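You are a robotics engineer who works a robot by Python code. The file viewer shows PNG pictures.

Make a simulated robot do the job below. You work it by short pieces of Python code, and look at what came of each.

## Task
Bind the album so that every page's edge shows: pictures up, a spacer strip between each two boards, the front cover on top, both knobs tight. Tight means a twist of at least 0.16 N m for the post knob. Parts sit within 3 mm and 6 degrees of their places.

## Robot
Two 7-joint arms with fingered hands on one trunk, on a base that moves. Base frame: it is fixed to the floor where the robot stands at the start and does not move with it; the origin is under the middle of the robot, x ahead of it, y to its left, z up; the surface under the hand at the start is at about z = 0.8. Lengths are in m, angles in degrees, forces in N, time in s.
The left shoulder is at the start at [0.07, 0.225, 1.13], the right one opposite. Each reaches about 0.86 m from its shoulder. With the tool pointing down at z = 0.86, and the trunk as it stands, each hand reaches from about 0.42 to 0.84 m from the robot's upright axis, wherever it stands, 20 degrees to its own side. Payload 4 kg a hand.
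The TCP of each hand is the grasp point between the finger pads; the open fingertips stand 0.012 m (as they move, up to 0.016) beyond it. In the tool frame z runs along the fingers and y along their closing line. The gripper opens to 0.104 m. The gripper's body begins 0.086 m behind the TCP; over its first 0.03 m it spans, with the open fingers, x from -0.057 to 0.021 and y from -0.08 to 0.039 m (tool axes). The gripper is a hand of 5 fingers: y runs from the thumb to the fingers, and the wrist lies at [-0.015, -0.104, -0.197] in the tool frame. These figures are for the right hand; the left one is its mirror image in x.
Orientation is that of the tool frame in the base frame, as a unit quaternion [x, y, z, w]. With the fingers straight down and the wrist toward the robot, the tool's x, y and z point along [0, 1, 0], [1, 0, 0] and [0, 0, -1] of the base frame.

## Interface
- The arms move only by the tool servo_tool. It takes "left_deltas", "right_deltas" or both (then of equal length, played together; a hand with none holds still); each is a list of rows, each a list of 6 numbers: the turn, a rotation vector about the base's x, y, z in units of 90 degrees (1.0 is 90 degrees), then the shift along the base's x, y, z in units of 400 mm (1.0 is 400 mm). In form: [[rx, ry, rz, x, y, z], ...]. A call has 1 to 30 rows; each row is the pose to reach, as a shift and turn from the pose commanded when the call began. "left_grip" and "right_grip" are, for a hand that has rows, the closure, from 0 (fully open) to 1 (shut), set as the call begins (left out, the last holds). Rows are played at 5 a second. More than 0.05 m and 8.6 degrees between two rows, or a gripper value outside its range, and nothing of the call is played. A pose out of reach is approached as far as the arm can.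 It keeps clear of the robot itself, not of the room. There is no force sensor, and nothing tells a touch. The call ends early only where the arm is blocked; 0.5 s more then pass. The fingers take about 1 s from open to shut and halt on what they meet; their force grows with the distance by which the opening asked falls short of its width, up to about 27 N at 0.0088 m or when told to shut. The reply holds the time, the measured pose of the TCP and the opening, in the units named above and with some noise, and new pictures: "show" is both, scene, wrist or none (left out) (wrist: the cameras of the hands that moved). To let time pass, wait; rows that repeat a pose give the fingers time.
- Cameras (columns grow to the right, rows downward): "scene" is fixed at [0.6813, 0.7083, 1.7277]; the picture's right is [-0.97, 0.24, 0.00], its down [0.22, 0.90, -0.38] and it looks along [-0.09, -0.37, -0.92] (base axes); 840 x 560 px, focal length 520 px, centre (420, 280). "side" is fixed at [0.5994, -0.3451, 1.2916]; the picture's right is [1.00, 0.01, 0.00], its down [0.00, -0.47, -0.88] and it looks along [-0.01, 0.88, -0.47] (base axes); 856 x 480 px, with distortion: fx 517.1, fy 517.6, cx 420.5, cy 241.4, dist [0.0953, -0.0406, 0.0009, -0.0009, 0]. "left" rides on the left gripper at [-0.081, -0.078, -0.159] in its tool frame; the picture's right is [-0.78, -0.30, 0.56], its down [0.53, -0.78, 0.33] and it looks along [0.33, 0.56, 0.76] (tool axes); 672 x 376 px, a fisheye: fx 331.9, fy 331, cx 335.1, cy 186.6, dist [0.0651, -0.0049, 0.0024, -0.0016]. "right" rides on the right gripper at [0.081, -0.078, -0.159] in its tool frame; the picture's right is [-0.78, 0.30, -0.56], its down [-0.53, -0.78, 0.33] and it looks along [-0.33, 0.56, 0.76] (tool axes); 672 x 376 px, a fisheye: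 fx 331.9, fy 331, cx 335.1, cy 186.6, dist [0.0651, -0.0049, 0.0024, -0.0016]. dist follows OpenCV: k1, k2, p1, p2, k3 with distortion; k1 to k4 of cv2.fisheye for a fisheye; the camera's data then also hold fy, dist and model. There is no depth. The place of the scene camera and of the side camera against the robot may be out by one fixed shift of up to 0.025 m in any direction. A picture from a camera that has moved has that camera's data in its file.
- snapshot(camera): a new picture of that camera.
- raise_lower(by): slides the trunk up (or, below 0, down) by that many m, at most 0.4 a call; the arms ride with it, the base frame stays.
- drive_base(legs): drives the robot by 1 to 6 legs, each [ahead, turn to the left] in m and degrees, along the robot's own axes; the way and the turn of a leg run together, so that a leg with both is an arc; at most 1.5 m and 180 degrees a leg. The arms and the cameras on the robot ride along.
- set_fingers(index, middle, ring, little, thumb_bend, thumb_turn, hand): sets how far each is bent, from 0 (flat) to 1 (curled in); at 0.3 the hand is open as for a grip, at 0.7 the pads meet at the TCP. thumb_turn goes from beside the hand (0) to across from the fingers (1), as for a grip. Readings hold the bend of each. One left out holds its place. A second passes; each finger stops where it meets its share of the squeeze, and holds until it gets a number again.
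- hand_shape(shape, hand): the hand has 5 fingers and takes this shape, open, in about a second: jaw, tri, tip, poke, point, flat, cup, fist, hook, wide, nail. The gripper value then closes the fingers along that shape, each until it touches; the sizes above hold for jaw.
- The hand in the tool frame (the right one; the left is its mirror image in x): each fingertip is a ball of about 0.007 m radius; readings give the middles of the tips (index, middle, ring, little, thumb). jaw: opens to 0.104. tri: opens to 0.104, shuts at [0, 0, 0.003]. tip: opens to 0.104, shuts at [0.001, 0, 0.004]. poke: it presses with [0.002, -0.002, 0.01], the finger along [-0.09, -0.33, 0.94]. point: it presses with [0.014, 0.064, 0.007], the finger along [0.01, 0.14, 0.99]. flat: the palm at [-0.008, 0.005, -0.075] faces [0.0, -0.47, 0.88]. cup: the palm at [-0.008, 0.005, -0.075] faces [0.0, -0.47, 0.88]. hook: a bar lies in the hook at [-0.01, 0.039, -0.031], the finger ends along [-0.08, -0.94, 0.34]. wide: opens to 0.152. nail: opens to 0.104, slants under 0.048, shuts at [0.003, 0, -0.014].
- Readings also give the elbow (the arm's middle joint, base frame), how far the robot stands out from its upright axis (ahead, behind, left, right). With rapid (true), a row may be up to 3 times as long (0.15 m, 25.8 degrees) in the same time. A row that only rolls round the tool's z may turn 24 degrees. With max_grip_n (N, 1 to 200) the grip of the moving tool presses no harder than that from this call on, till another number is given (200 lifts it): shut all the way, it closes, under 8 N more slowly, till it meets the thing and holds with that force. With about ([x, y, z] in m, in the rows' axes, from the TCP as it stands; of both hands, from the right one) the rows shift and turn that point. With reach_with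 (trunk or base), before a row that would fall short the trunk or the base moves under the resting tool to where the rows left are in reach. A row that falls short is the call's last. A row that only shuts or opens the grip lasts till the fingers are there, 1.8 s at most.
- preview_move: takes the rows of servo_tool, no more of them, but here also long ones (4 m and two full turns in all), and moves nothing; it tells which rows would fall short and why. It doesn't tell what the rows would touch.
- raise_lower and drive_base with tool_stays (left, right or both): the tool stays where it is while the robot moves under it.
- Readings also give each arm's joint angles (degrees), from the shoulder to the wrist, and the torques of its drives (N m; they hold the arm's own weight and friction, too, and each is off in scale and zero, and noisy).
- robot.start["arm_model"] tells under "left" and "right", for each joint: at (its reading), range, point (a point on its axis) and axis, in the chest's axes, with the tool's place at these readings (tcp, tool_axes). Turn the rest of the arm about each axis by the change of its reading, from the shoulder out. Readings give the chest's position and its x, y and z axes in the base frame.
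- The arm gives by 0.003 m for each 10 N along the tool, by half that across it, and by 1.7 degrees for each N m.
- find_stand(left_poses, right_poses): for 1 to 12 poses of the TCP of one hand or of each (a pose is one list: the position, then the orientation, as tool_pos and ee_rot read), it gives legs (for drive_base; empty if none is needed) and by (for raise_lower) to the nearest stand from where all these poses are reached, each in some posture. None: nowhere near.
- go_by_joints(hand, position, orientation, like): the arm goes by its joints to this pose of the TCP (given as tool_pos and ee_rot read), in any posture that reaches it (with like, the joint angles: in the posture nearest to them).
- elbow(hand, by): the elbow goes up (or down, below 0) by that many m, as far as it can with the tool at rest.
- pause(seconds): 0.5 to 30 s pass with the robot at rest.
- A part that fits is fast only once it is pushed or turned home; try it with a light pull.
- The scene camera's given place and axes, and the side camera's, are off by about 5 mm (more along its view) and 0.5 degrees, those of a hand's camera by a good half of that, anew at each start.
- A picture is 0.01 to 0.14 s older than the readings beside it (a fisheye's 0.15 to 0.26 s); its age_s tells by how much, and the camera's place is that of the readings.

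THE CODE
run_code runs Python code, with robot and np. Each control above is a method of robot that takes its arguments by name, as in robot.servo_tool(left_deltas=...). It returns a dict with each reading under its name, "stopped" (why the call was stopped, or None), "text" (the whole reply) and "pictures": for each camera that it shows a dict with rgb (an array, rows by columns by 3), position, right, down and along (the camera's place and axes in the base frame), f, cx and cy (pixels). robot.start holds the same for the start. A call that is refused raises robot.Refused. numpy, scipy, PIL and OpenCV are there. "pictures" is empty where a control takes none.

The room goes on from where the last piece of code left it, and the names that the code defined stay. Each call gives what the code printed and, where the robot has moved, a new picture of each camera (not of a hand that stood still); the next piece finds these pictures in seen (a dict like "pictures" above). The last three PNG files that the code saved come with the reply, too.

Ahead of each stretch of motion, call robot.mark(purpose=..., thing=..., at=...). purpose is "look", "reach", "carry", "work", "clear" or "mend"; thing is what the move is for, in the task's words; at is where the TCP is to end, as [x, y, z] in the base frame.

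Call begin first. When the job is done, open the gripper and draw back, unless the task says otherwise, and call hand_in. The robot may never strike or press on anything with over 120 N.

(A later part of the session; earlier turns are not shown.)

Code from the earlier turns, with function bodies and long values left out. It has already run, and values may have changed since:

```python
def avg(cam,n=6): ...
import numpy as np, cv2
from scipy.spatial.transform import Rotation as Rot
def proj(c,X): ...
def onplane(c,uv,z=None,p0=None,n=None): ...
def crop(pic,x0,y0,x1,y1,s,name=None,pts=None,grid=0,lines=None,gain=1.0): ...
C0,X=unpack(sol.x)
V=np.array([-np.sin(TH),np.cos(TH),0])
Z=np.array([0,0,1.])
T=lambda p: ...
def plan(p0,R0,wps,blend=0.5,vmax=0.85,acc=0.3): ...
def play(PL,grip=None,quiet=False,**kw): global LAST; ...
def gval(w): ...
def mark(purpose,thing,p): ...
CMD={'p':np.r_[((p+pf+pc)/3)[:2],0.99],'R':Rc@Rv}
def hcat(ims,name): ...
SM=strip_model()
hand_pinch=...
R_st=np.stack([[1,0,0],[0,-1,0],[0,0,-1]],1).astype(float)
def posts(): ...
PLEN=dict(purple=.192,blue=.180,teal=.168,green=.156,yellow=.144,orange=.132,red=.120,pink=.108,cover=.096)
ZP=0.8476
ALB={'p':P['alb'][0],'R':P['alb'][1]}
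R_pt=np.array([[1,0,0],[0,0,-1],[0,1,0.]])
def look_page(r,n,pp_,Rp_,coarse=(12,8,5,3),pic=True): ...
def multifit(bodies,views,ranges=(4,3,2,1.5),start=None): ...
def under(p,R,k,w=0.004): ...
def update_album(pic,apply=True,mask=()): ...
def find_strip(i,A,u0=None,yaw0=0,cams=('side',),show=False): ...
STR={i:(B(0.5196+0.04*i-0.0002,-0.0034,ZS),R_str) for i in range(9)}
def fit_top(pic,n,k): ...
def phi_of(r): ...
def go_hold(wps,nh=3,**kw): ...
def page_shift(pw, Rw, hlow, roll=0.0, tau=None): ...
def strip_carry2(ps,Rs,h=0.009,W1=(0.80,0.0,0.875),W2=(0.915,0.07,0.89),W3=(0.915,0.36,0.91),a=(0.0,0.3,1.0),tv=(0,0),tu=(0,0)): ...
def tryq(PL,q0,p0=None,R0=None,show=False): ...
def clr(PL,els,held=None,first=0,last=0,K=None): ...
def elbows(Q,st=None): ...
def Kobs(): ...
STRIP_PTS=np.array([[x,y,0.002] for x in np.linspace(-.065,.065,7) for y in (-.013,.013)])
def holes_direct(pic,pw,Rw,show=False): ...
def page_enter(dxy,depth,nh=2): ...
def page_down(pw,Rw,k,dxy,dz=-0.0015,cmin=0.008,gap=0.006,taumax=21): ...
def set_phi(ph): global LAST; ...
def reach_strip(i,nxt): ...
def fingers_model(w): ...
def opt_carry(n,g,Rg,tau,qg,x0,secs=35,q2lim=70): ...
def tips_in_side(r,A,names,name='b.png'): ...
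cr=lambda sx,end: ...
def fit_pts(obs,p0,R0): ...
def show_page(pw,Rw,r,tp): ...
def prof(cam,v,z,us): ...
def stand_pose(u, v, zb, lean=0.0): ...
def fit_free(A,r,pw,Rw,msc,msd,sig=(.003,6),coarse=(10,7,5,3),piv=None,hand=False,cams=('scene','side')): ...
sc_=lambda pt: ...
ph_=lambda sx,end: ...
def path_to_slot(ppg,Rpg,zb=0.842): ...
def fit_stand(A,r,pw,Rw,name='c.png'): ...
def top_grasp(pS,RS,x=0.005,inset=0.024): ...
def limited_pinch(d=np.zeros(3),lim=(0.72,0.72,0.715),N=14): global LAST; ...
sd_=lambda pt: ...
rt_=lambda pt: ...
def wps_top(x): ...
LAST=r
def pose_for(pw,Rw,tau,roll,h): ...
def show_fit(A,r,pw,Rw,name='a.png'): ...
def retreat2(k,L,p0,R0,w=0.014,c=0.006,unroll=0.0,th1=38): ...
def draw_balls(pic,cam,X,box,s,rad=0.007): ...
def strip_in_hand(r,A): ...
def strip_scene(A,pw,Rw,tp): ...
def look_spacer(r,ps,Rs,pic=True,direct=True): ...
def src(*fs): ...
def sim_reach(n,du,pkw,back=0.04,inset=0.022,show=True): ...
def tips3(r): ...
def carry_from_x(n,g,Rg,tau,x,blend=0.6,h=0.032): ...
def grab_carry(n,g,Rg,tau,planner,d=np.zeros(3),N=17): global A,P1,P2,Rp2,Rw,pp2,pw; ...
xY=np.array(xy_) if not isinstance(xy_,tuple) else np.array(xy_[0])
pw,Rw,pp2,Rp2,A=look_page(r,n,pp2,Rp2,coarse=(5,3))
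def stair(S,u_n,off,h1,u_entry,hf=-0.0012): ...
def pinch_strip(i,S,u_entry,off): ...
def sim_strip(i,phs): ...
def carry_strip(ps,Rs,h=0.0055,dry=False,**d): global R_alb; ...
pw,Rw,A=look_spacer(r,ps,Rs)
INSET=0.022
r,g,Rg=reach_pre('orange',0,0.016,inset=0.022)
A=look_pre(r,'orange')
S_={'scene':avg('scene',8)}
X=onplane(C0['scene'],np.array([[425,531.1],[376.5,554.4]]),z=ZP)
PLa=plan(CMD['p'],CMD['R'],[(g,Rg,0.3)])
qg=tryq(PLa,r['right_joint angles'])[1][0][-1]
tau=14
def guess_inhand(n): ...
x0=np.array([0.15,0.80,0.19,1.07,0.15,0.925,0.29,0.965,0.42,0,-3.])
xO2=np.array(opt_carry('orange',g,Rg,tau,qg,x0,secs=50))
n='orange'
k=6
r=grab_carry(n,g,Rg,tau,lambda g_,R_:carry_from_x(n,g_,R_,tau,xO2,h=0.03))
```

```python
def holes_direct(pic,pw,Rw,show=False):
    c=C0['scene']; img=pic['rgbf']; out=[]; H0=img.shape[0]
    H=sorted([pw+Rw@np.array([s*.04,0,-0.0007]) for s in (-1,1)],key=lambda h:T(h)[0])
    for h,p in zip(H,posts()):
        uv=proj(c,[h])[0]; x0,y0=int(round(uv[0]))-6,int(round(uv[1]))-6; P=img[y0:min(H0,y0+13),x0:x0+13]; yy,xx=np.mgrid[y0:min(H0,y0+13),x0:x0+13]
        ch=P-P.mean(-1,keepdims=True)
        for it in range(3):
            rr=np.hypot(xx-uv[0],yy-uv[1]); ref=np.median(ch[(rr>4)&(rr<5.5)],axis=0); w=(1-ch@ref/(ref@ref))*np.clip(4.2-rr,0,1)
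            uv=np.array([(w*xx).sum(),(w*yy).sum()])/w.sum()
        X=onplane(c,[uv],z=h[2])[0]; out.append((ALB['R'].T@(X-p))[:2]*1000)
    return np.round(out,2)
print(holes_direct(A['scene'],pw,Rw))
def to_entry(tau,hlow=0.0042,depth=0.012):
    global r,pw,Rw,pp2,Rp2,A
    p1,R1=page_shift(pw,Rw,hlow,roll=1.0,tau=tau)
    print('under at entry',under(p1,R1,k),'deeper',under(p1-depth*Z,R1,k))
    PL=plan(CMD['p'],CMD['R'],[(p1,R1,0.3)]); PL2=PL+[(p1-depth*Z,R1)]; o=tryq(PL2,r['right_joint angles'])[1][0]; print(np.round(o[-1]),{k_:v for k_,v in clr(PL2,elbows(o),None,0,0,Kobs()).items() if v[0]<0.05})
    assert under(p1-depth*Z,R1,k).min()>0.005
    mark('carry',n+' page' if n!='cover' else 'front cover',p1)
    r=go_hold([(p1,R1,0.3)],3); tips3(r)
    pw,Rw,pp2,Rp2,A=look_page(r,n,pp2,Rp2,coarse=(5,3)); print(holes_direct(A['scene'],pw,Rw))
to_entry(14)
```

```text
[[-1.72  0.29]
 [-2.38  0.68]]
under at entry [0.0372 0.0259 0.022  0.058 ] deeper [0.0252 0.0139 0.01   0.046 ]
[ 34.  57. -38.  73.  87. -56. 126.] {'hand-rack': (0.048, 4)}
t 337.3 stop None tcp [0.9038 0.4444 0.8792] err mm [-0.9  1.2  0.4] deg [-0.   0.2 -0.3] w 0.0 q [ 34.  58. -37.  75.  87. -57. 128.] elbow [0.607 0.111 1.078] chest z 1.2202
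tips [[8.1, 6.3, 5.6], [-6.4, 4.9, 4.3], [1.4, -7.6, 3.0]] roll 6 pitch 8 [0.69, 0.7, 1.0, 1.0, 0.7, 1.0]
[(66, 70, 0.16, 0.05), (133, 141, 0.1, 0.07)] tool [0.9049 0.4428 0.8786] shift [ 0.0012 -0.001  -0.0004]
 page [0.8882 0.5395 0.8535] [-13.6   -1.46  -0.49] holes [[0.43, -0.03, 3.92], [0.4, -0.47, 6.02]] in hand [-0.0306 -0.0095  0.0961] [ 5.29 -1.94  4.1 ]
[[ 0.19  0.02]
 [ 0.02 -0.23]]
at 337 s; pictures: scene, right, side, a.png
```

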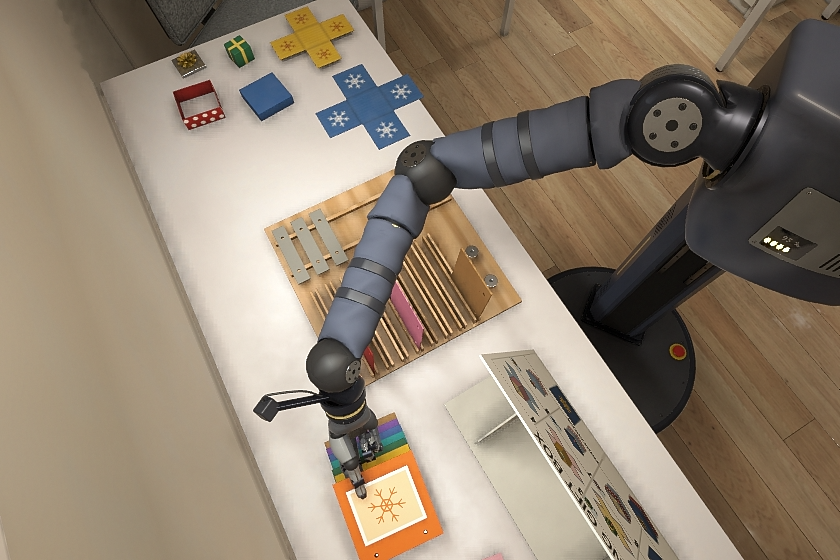

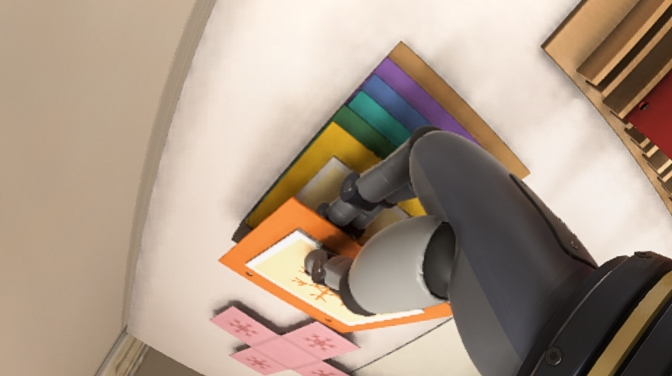

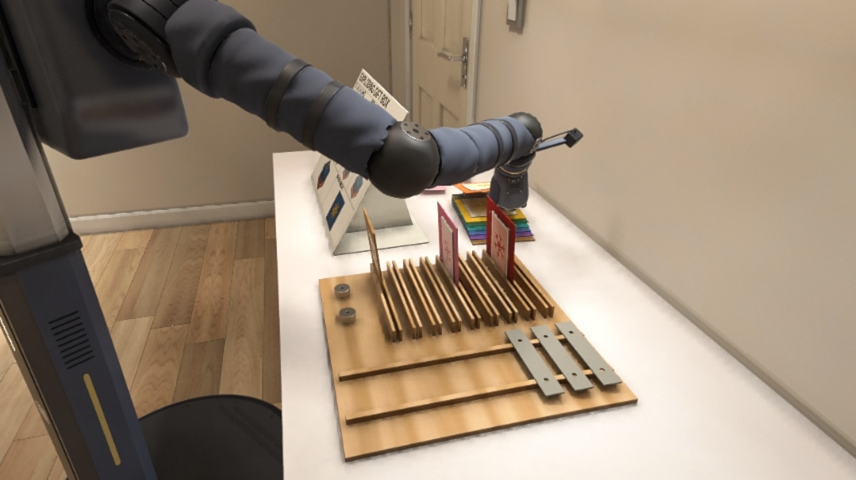

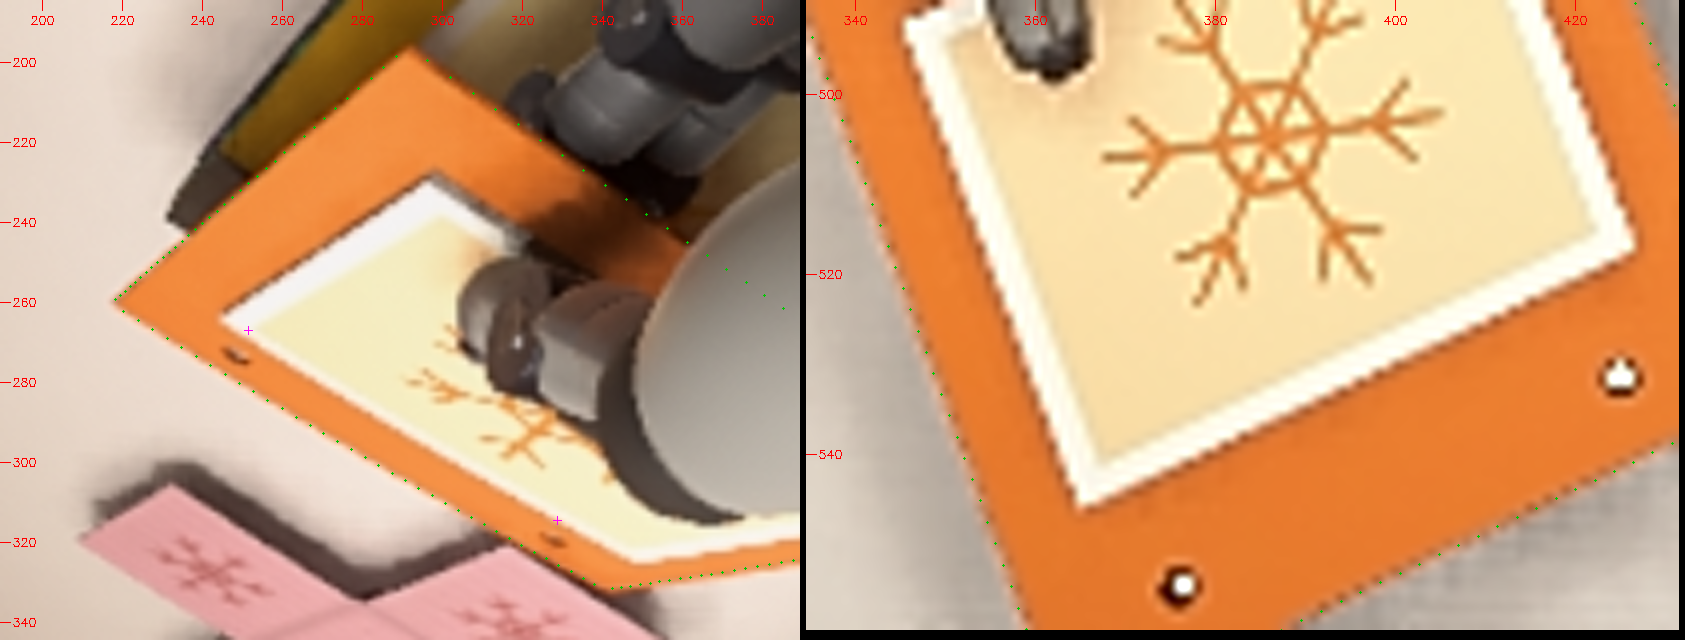

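```python
r=page_enter((-0.2,0.1),0.013); tips3(r)
pw,Rw,pp2,Rp2,A=look_page(r,n,pp2,Rp2,coarse=(5,3)); print(holes_direct(A['scene'],pw,Rw))
```

```text
t 339.6 stop None tcp [0.9052 0.4431 0.864 ] err mm [ 0.8 -0.2 -1.8] deg [-0.   0.2 -0.3] w 0.0 q [ 33.  57. -37.  73.  87. -56. 126.] elbow [0.607 0.113 1.071] chest z 1.2202
tips [[8.1, 6.3, 5.6], [-6.4, 4.9, 4.3], [1.4, -7.6, 3.0]] roll 6 pitch 8 [0.69, 0.7, 1.0, 1.0, 0.7, 1.0]
[(66, 69, 0.16, 0.11), (142, 145, 0.14, 0.16)] tool [0.9052 0.4424 0.8642] shift [ 0.0008 -0.0006 -0.0002]
 page [0.8884 0.5393 0.8391] [-13.57  -1.35  -0.4 ] holes [[0.64, -0.29, -10.47], [0.61, -0.62, -8.53]] in hand [-0.0308 -0.0095  0.0962] [ 5.3  -2.05  4.14]
[[ 0.42  0.34]
 [ 0.78 -0.03]]
at 340 s; pictures: scene, right, side, a.png
```

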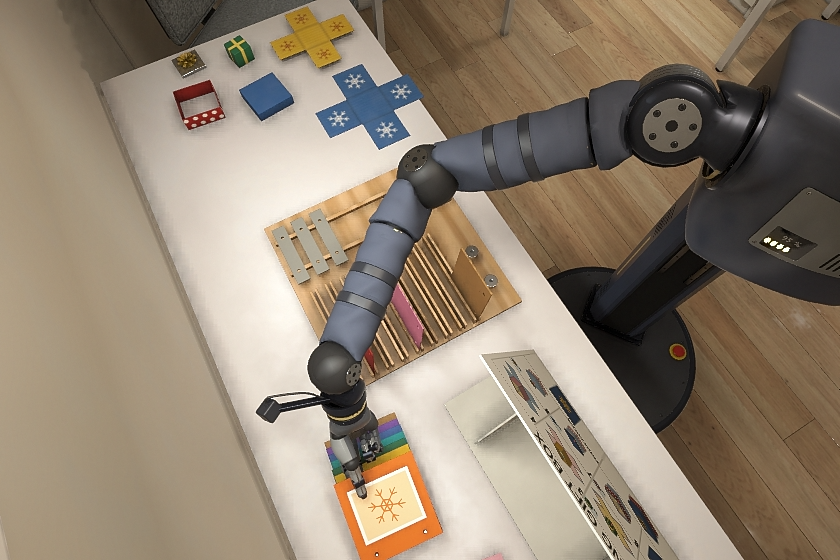

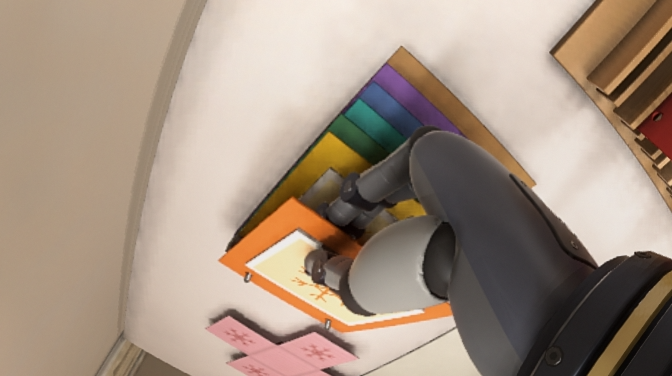

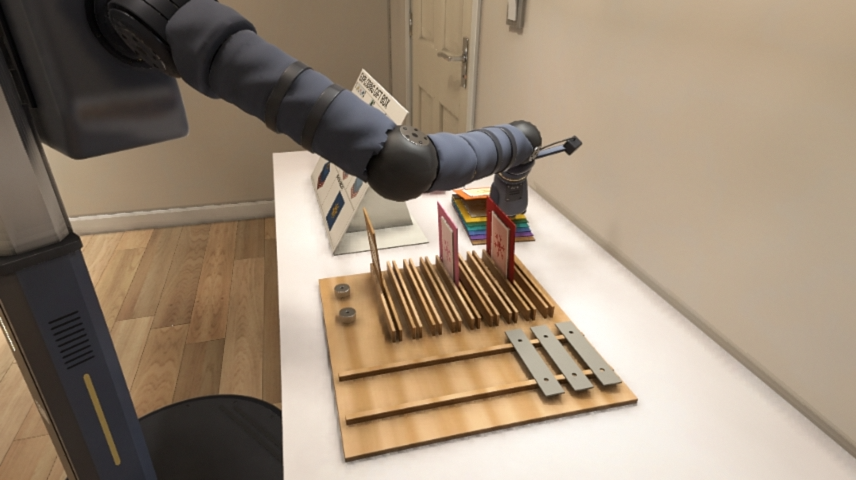

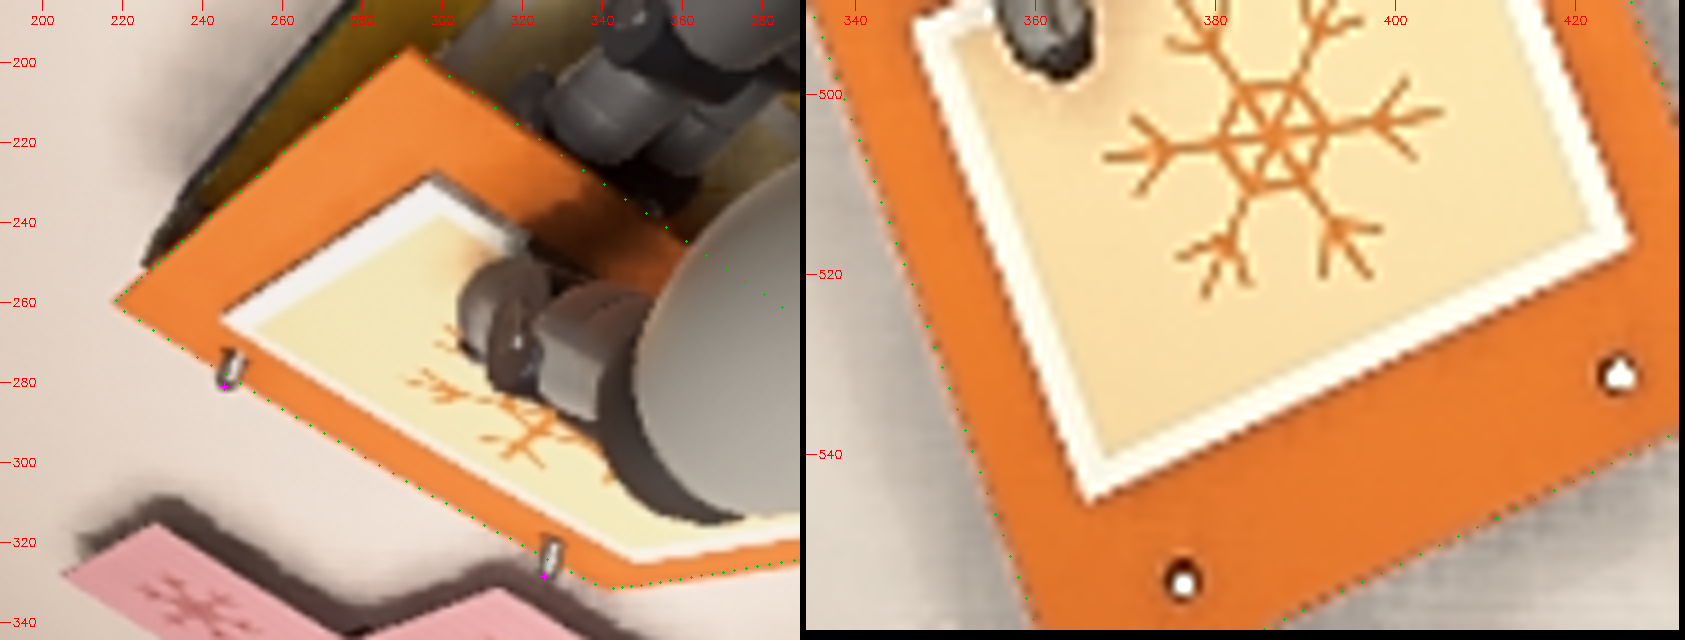

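```python
def finish_page(dxy,cmin=0.009,gap=0.006,taumax=21,unroll=0.0):
    global r,S_
    nm=n+' page' if n!='cover' else 'front cover'
    wp=page_down(pw,Rw,k,dxy,dz=0.0,cmin=cmin,gap=gap,taumax=taumax)
    wr=retreat2(k,PLEN[n],wp[-1][0],wp[-1][1],unroll=unroll,c=0.007)
    P1=plan(CMD['p'],CMD['R'],wp,blend=0.05); P2=plan(*wp[-1][:2],wr,blend=0.08)
    rs_=tryq(P1+P2,r['right_joint angles']); o=rs_[1][0]; c=clr(P1+P2,elbows(o),None,0,0,Kobs())
    print(len(P1),len(P2),np.round(o[-1]),'minq6',round(o[:,5].min()),'maxq2',round(o[:,1].max()),{k_:v for k_,v in c.items() if v[0]<0.05}, [np.round(T(w[0]),3).tolist() for w in wr])
    assert min(v[0] for v in c.values())>0.012
    mark('carry',nm,wp[-1][0]); r=play(P1)
    mark('clear',nm,wr[-1][0]); r=play([(CMD['p'],CMD['R'])]*2+P2,grip=gval(0.015))
    S_={'scene':avg('scene',8),'side':avg('side',6)}
    hcat([crop(S_['scene'],300,400,460,560,5),crop(S_['side'],440,170,550,250,8)],'a.png'); print(phi_of(r))
finish_page((-0.45,0))
for i in range(6,9): STR[i]=find_strip(i,{'side':S_['side']})
sim_strip(6,(45,40))
```

```text
tau 16.0 clear 0.0092
6 rows, joint margin 44 {'hand-table': (0.021, 3), 'arm-pink': (0.034, 0)}
2 8 [ 50.  58. -47.  78.  69. -83. 140.] minq6 -83 maxq2 58 {} [[0.904, 0.442, 0.863], [0.903, 0.437, 0.862], [0.903, 0.432, 0.859], [0.902, 0.426, 0.858], [0.902, 0.419, 0.852], [0.901, 0.411, 0.852], [0.9, 0.403, 0.902]]
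t 340.3 stop None tcp [0.9041 0.445  0.8643] err mm [-0.1  0.4  0.1] deg [-0.2 -0.1 -0.1] w 0.0 q [ 35.  57. -39.  74.  84. -57. 129.] elbow [0.612 0.117 1.072] chest z 1.2202
t 343.7 stop None tcp [0.9004 0.4036 0.9013] err mm [ 0.4  0.5 -1.2] deg [0.  0.  0.3] w 0.0165 q [ 50.  58. -48.  78.  69. -82. 140.] elbow [0.634 0.131 1.113] chest z 1.2217
73.0
strip 6 [ 0.7593 -0.0034  0.8202] -0.09 [(122, 126, 0.1, 0.17)]
strip 7 [ 0.7993 -0.0035  0.8202] -0.17 [(120, 121, 0.12, 0.21)]
strip 8 [ 0.8396 -0.0035  0.8202] -0.19 [(121, 128, 0.14, 0.31)]
45 [ 36.  44. -15.  79.  48. -98. 132.] [-49.  40.  54.  98.  57. -50.   3.] maxq2 [74, 74, 73] minq6 -98 {}
40 [  35.   41.  -10.   79.   43. -101.  129.] [-47.  38.  54.  98.  56. -52.   1.] maxq2 [69, 69, 68] minq6 -101 {}
at 344 s; pictures: scene, right, side, a.png
```

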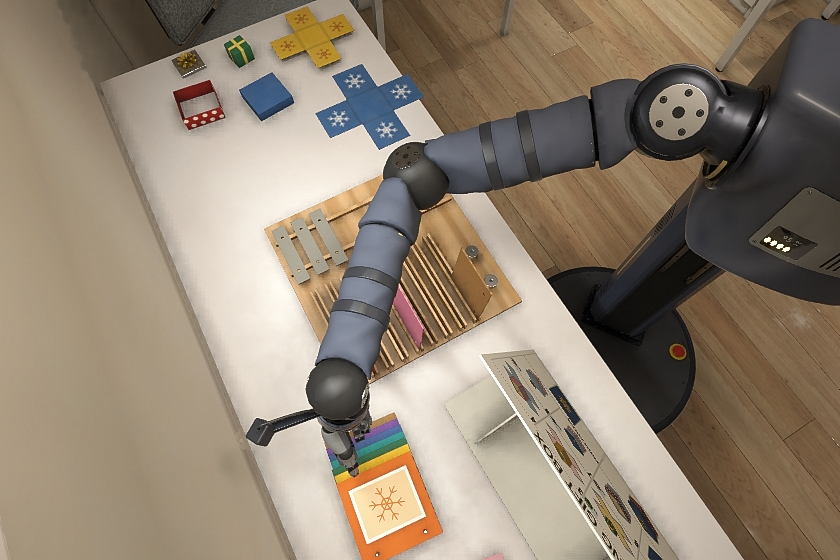

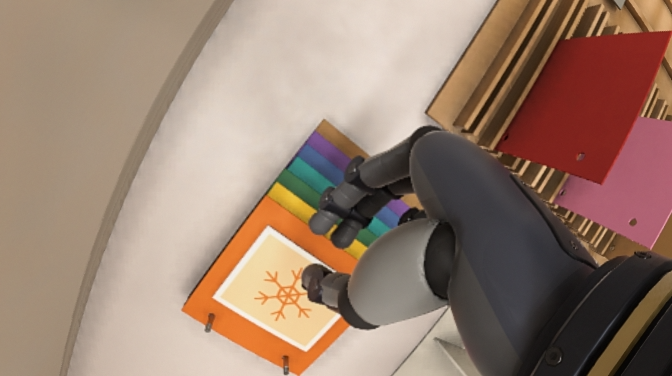

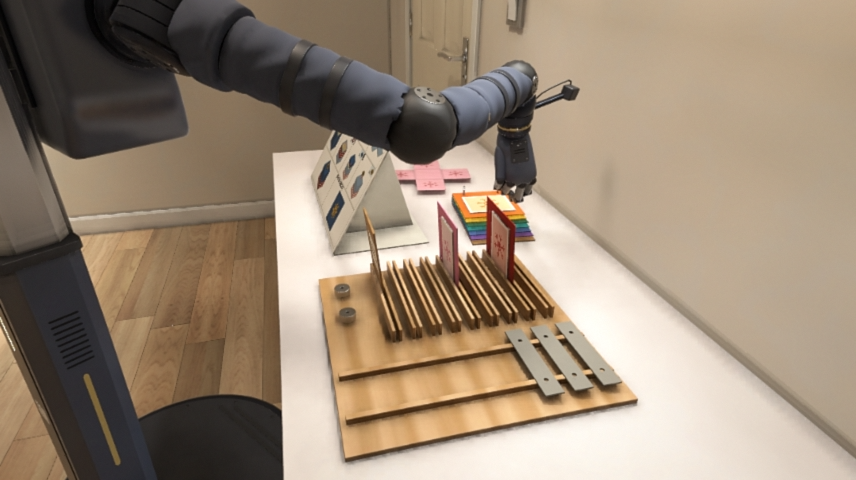

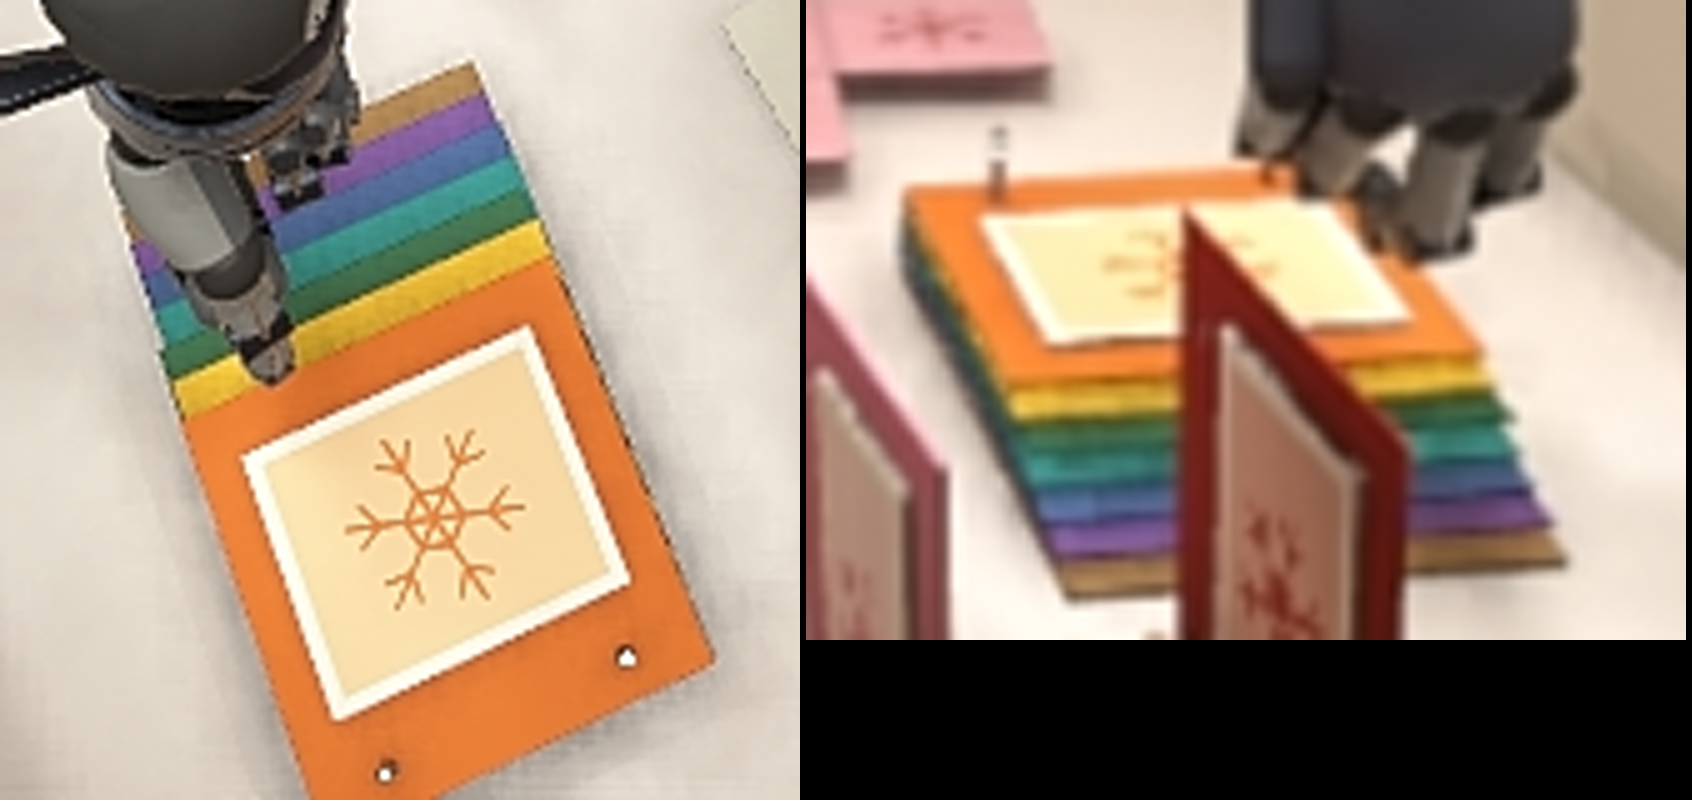

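```python
mark('reach','spacer strip',STR[6][0])
set_phi(40)
r,S,u_entry,off=reach_strip(6,[7,8])
S_={'scene':avg('scene',8),'side':avg('side',6)}
update_album(S_['scene']); ALB['p']+=0.00015*V
TOP=fit_top(S_['scene'],'orange',6)
```

```text
1 rows, joint margin 14 {}
t 345.3 stop None tcp [0.8994 0.4045 0.9015] err mm [-0.6  1.4 -1. ] deg [ 0.3 -0.   0.3] w 0.0165 q [  35.   41.  -10.   78.   44. -100.  129.] elbow [0.608 0.181 1.024] chest z 1.22
by -0.089 phi 40.0
[[-46, 39, 54, 97, 57, -52, 1], [-46, 39, 54, 97, 57, -52, 1], [-42, 37, 56, 97, 55, -56, -2]] maxq2 69 {} end [[0.811, 0.001, 0.884], [0.781, -0.004, 0.866], [0.766, -0.004, 0.849], [0.759, -0.004, 0.838], [0.756, -0.003, 0.832]]
t 349.9 stop None tcp [ 0.7555 -0.0027  0.8317] err mm [-0.2  0.8 -0.3] deg [ 0.   0.1 -0.3] w 0.0314 q [-46.  38.  55.  97.  56. -53.   1.] elbow [ 0.339 -0.009  1.038] chest z 1.2197
[(56, 56, 0.15, 0.13), (50, 51, 0.12, 0.12), (53, 58, 0.12, 0.08)] tool [ 0.7549 -0.0013  0.8316] reading [ 0.7556 -0.0021  0.8312] off [-0.7  2.1 -0.4] [ 0.05  0.03 -0.2 ]
blobs [0.8878 0.5396 0.8476] -5.74 gap 0.08 | with edge [0.8878 0.5394 0.8028] -5.84 [(46, 46, 0.08, 0.25)]
top page [-0.0224 -0.2101  0.0001] [0.   0.   0.05] [(220, 224, 0.14, 0.3)]
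at 350 s; pictures: scene, right, side, a.png
```

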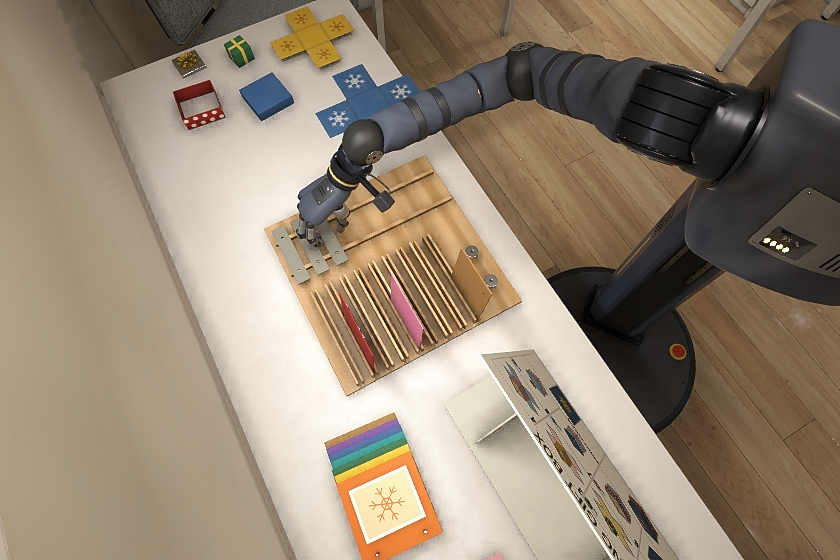

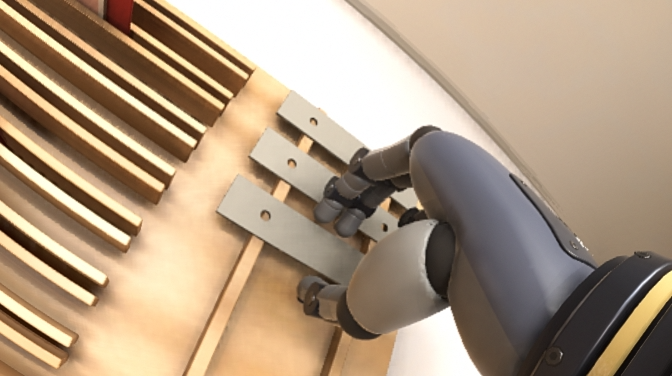

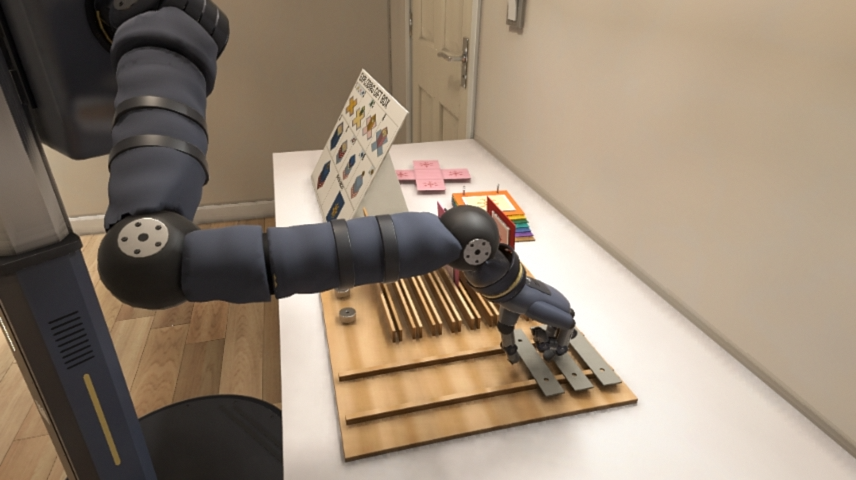

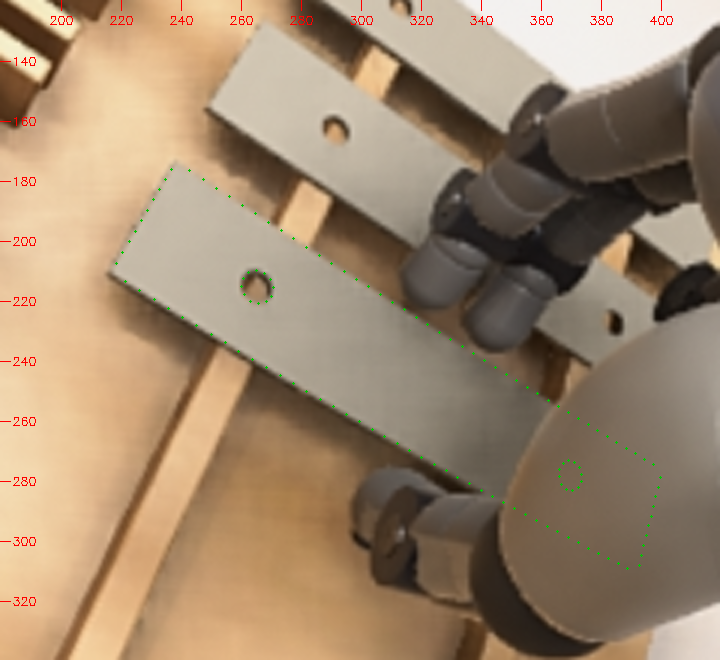

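```python
r,ps,Rs=pinch_strip(6,S,u_entry,off)
rv=np.degrees(Rot.from_matrix(Rs@R_st.T).as_rotvec()); t=np.array(r['right_fingertips']); gap=t[:2,1].mean()-t[4,1]; print('gap',gap)
if gap>0.0355 and np.abs(rv).max()<3:
    import shutil; shutil.copy('a.png','b.png')
    r=carry_strip(ps,Rs); print(r['right_fingertips'])
    pw,Rw,A=look_spacer(r,ps,Rs)
```

```text
t 351.7 stop None tcp [ 0.7505 -0.0051  0.824 ] err mm [-0.3  0.5  0.6] deg [ 0.   0.1 -0.3] w 0.0316 q [-46.  37.  54.  96.  56. -52.  -0.] elbow [ 0.335 -0.008  1.038] chest z 1.2197
t 353.1 stop None tcp [ 0.7506 -0.0049  0.8241] err mm [-0.2  0.7  0.7] deg [ 0.   0.1 -0.3] w 0.0224 q [-46.  37.  54.  96.  56. -52.  -0.] elbow [ 0.335 -0.008  1.038] chest z 1.2197
[[0.0083, 0.0194, 0.0044], [-0.0094, 0.0183, 0.0039], [-0.0255, -0.0063, -0.0609], [-0.0348, -0.0078, -0.0657], [0.0001, -0.0194, 0.0026]]
[ 0.7509 -0.0047  0.8235]
in hand [0.0009 0.0013 0.0037] [ 0.39 -0.17  3.26] [(57, 58, 0.08, 0.08)]
gap 0.03825
at 353 s; pictures: scene, right, side, a.png
```

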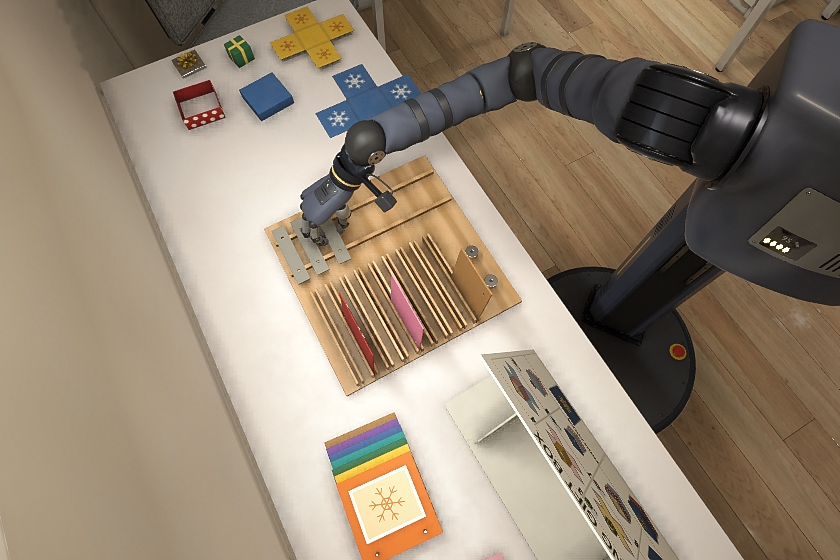

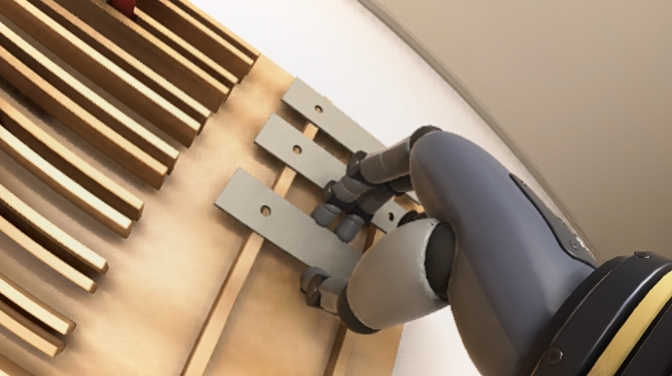

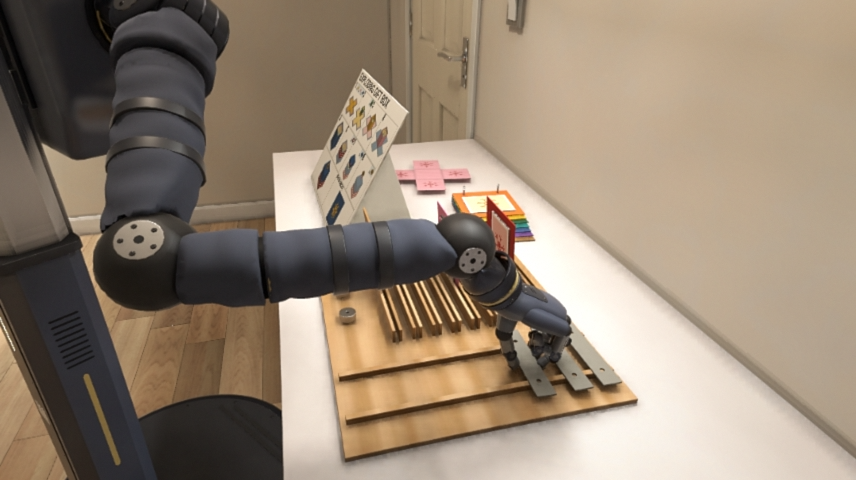

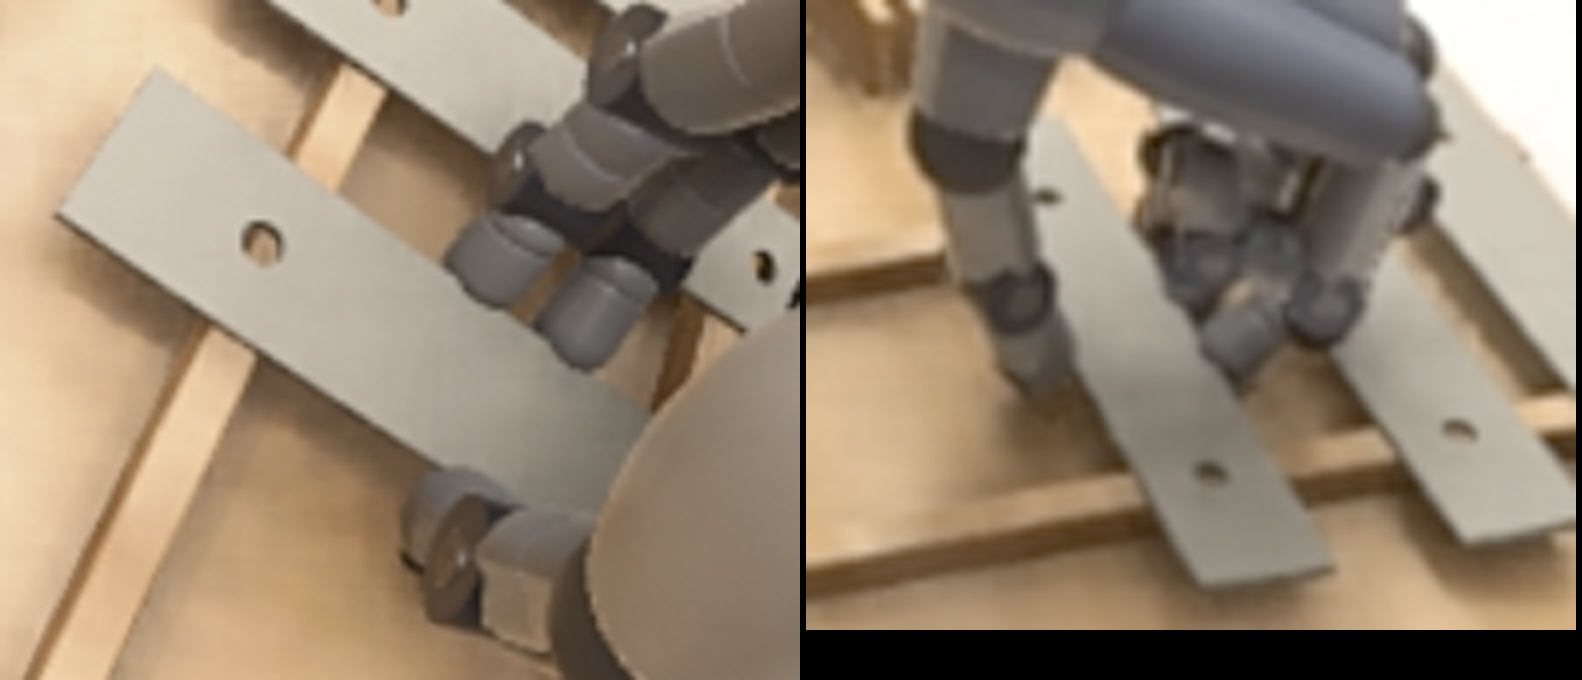

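```python
PL=carry_strip(ps,Rs,dry=True); print([np.round(T(p),3).tolist() for p,R in PL[:5]])
m=next(i for i,(p,R) in enumerate(PL) if p[2]>0.838)
mark('carry','spacer strip',PL[-1][0]); r=play(PL[:m+1]); print(r['right_fingertips'])
A={'right':avg('right',4)}
P,info=multifit({'tool':(np.zeros(3),np.eye(3),None),'part':(ps,Rs,[.002,.001,.0005,2,1,3])},[(A['right']['rgbf'],'tool',SM,'part',hand_pinch,0.5)],ranges=(6,4,3,2,1.5))
print('in hand',P['part'][0],np.round(np.degrees(Rot.from_matrix(P['part'][1]@R_st.T).as_rotvec()),2),info)
hcat([crop(A['right'],200,150,400,320,4),crop(avg('side',3),480,290,580,400,6)],'a.png')
```

```text
23 [[50, 32, -30, 52, 74, -71, -56], [50, 32, -30, 52, 73, -71, -56], [49, 31, -26, 52, 70, -72, -57]] maxq2 71 {'hand-strips': (0.047, 3), 'held-rack': (0.043, 13)} [[0.892, 0.507, 0.885], [0.889, 0.527, 0.875], [0.888, 0.535, 0.863], [0.888, 0.539, 0.857]]
[[0.752, -0.006, 0.83], [0.757, -0.005, 0.844], [0.77, -0.005, 0.861], [0.799, -0.002, 0.881], [0.825, 0.008, 0.888]]
t 354.0 stop None tcp [ 0.7574 -0.0042  0.8438] err mm [ 0.   1.3 -0.4] deg [ 0.1  0.2 -0.1] w 0.0224 q [-47.  39.  56.  97.  57. -54.   0.] elbow [ 0.341 -0.012  1.042] chest z 1.2197
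[[0.0091, 0.0196, 0.0037], [-0.0082, 0.0187, 0.004], [-0.0248, -0.0053, -0.0647], [-0.0355, -0.0069, -0.0685], [0.0001, -0.0194, 0.0026]]
in hand [0.0007 0.0005 0.004 ] [-0.33 -0.62  2.89] [(57, 59, 0.1, 0.08)]
at 354 s; pictures: scene, right, side, a.png
```

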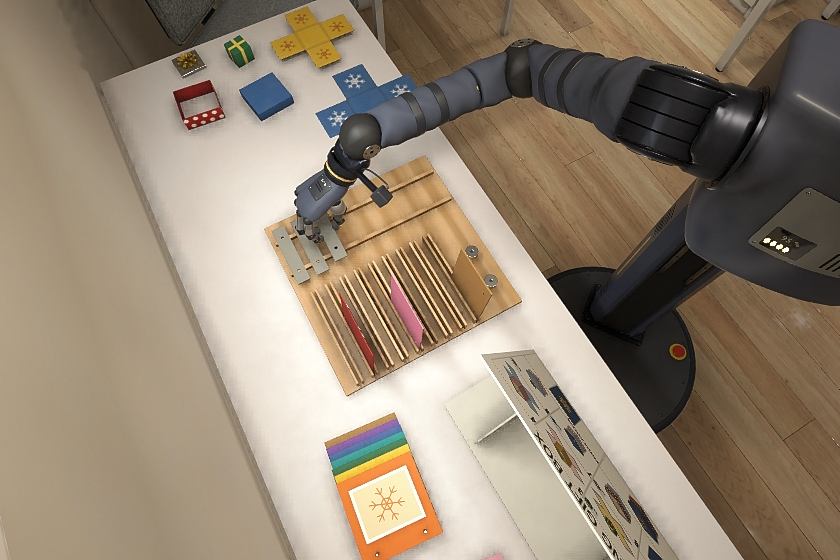

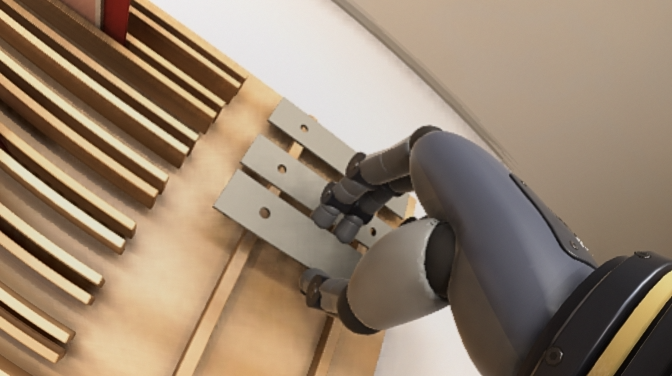

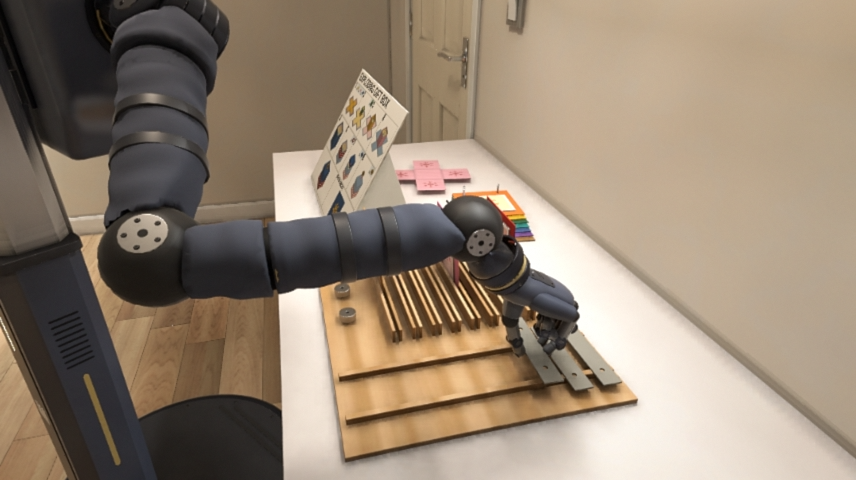

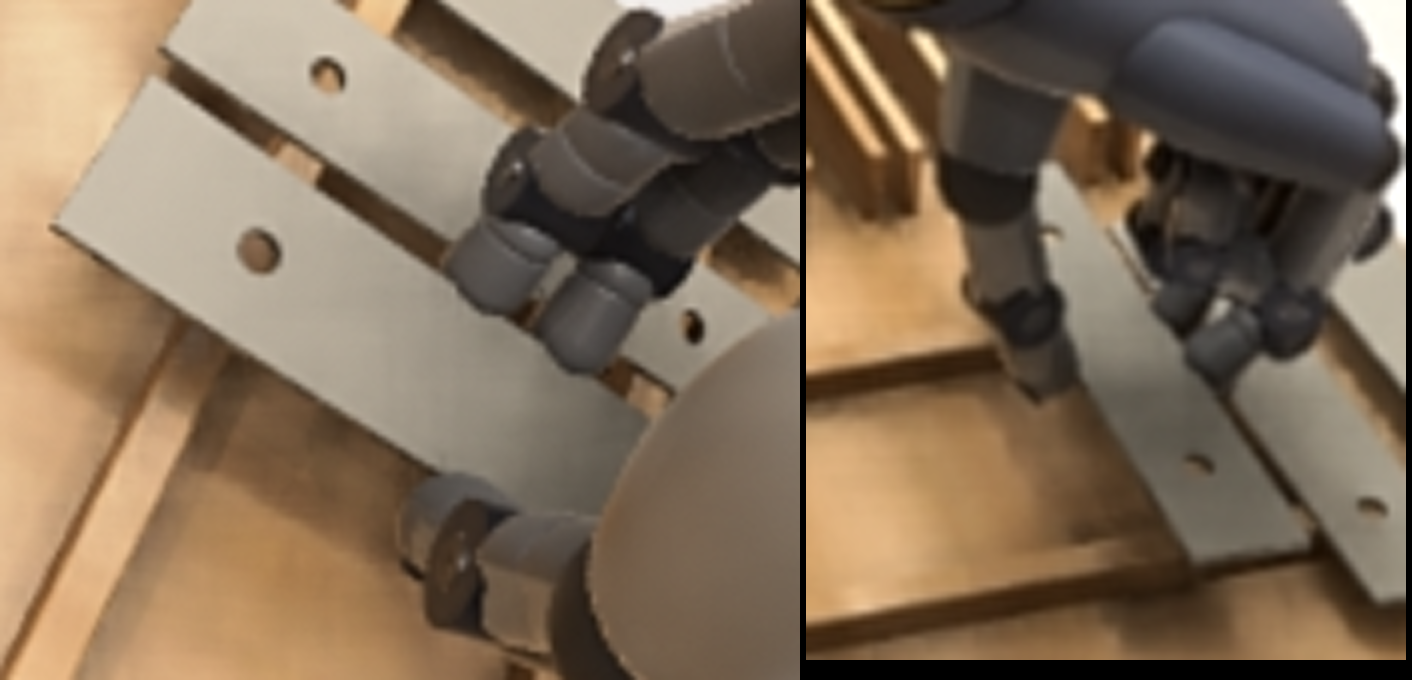

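```python
ps,Rs=P['part']
src(strip_carry2)
wp=strip_carry2(ps,Rs,h=0.0058,tu=(0,0),tv=(0,0),a=(0.03,0.45,1.0),W1=(0.80,-0.005,0.885),W2=(0.905,0.05,0.90),W3=(0.912,0.36,0.915))
wp=[w for w in wp if not (T(w[0])[1]<0 and T(w[0])[0]<0.78)]
wp[-1]=(wp[-1][0]-0.0012*V,)+tuple(wp[-1][1:])
PL=plan(CMD['p'],CMD['R'],wp,blend=0.45); rs_=tryq(PL,LAST['right_joint angles']); o=rs_[1][0]; c=clr(PL,elbows(o),STRIP_PTS,1,4,Kobs())
print(len(PL),'maxq2',round(o[:,1].max()),{k_:v for k_,v in c.items() if v[0]<0.05},[np.round(T(w[0]),3).tolist() for w in wp])
assert all(x[0][:,1].max()<84 for x in rs_) and min(v[0] for v in c.values())>0.014
r=play(PL+[PL[-1]]*4); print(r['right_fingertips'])
pw,Rw,A=look_spacer(r,ps,Rs)
```

```text
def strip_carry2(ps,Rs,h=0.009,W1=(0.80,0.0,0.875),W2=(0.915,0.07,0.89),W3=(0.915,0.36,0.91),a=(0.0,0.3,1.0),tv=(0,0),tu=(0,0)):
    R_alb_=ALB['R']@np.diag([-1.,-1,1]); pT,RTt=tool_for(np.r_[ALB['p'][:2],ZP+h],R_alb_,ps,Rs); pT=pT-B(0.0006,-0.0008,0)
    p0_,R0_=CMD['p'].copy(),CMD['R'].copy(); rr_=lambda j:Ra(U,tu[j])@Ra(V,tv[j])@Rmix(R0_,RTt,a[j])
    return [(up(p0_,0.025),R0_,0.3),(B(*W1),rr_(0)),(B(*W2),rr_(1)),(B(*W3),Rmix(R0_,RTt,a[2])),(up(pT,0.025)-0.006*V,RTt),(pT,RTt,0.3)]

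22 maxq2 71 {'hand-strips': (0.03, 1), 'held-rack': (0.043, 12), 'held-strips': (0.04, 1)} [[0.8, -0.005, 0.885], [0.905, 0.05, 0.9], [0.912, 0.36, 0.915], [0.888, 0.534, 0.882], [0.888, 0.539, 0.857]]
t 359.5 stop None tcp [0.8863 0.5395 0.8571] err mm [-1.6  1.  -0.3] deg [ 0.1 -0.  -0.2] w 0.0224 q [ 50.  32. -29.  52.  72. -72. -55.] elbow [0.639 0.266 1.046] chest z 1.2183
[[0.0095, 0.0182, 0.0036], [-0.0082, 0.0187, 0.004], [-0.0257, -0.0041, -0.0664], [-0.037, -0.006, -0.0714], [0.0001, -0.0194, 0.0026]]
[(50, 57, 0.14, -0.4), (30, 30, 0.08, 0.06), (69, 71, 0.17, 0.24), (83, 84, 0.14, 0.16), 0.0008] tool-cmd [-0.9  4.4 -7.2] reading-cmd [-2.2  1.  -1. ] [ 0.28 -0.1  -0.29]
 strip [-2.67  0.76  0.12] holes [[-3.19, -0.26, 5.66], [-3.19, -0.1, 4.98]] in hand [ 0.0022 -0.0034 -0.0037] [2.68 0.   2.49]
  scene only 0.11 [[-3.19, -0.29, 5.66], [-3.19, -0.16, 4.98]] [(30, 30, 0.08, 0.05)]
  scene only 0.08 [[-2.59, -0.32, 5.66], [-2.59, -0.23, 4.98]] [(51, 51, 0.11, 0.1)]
at 359 s; pictures: scene, right, side, a.png
```

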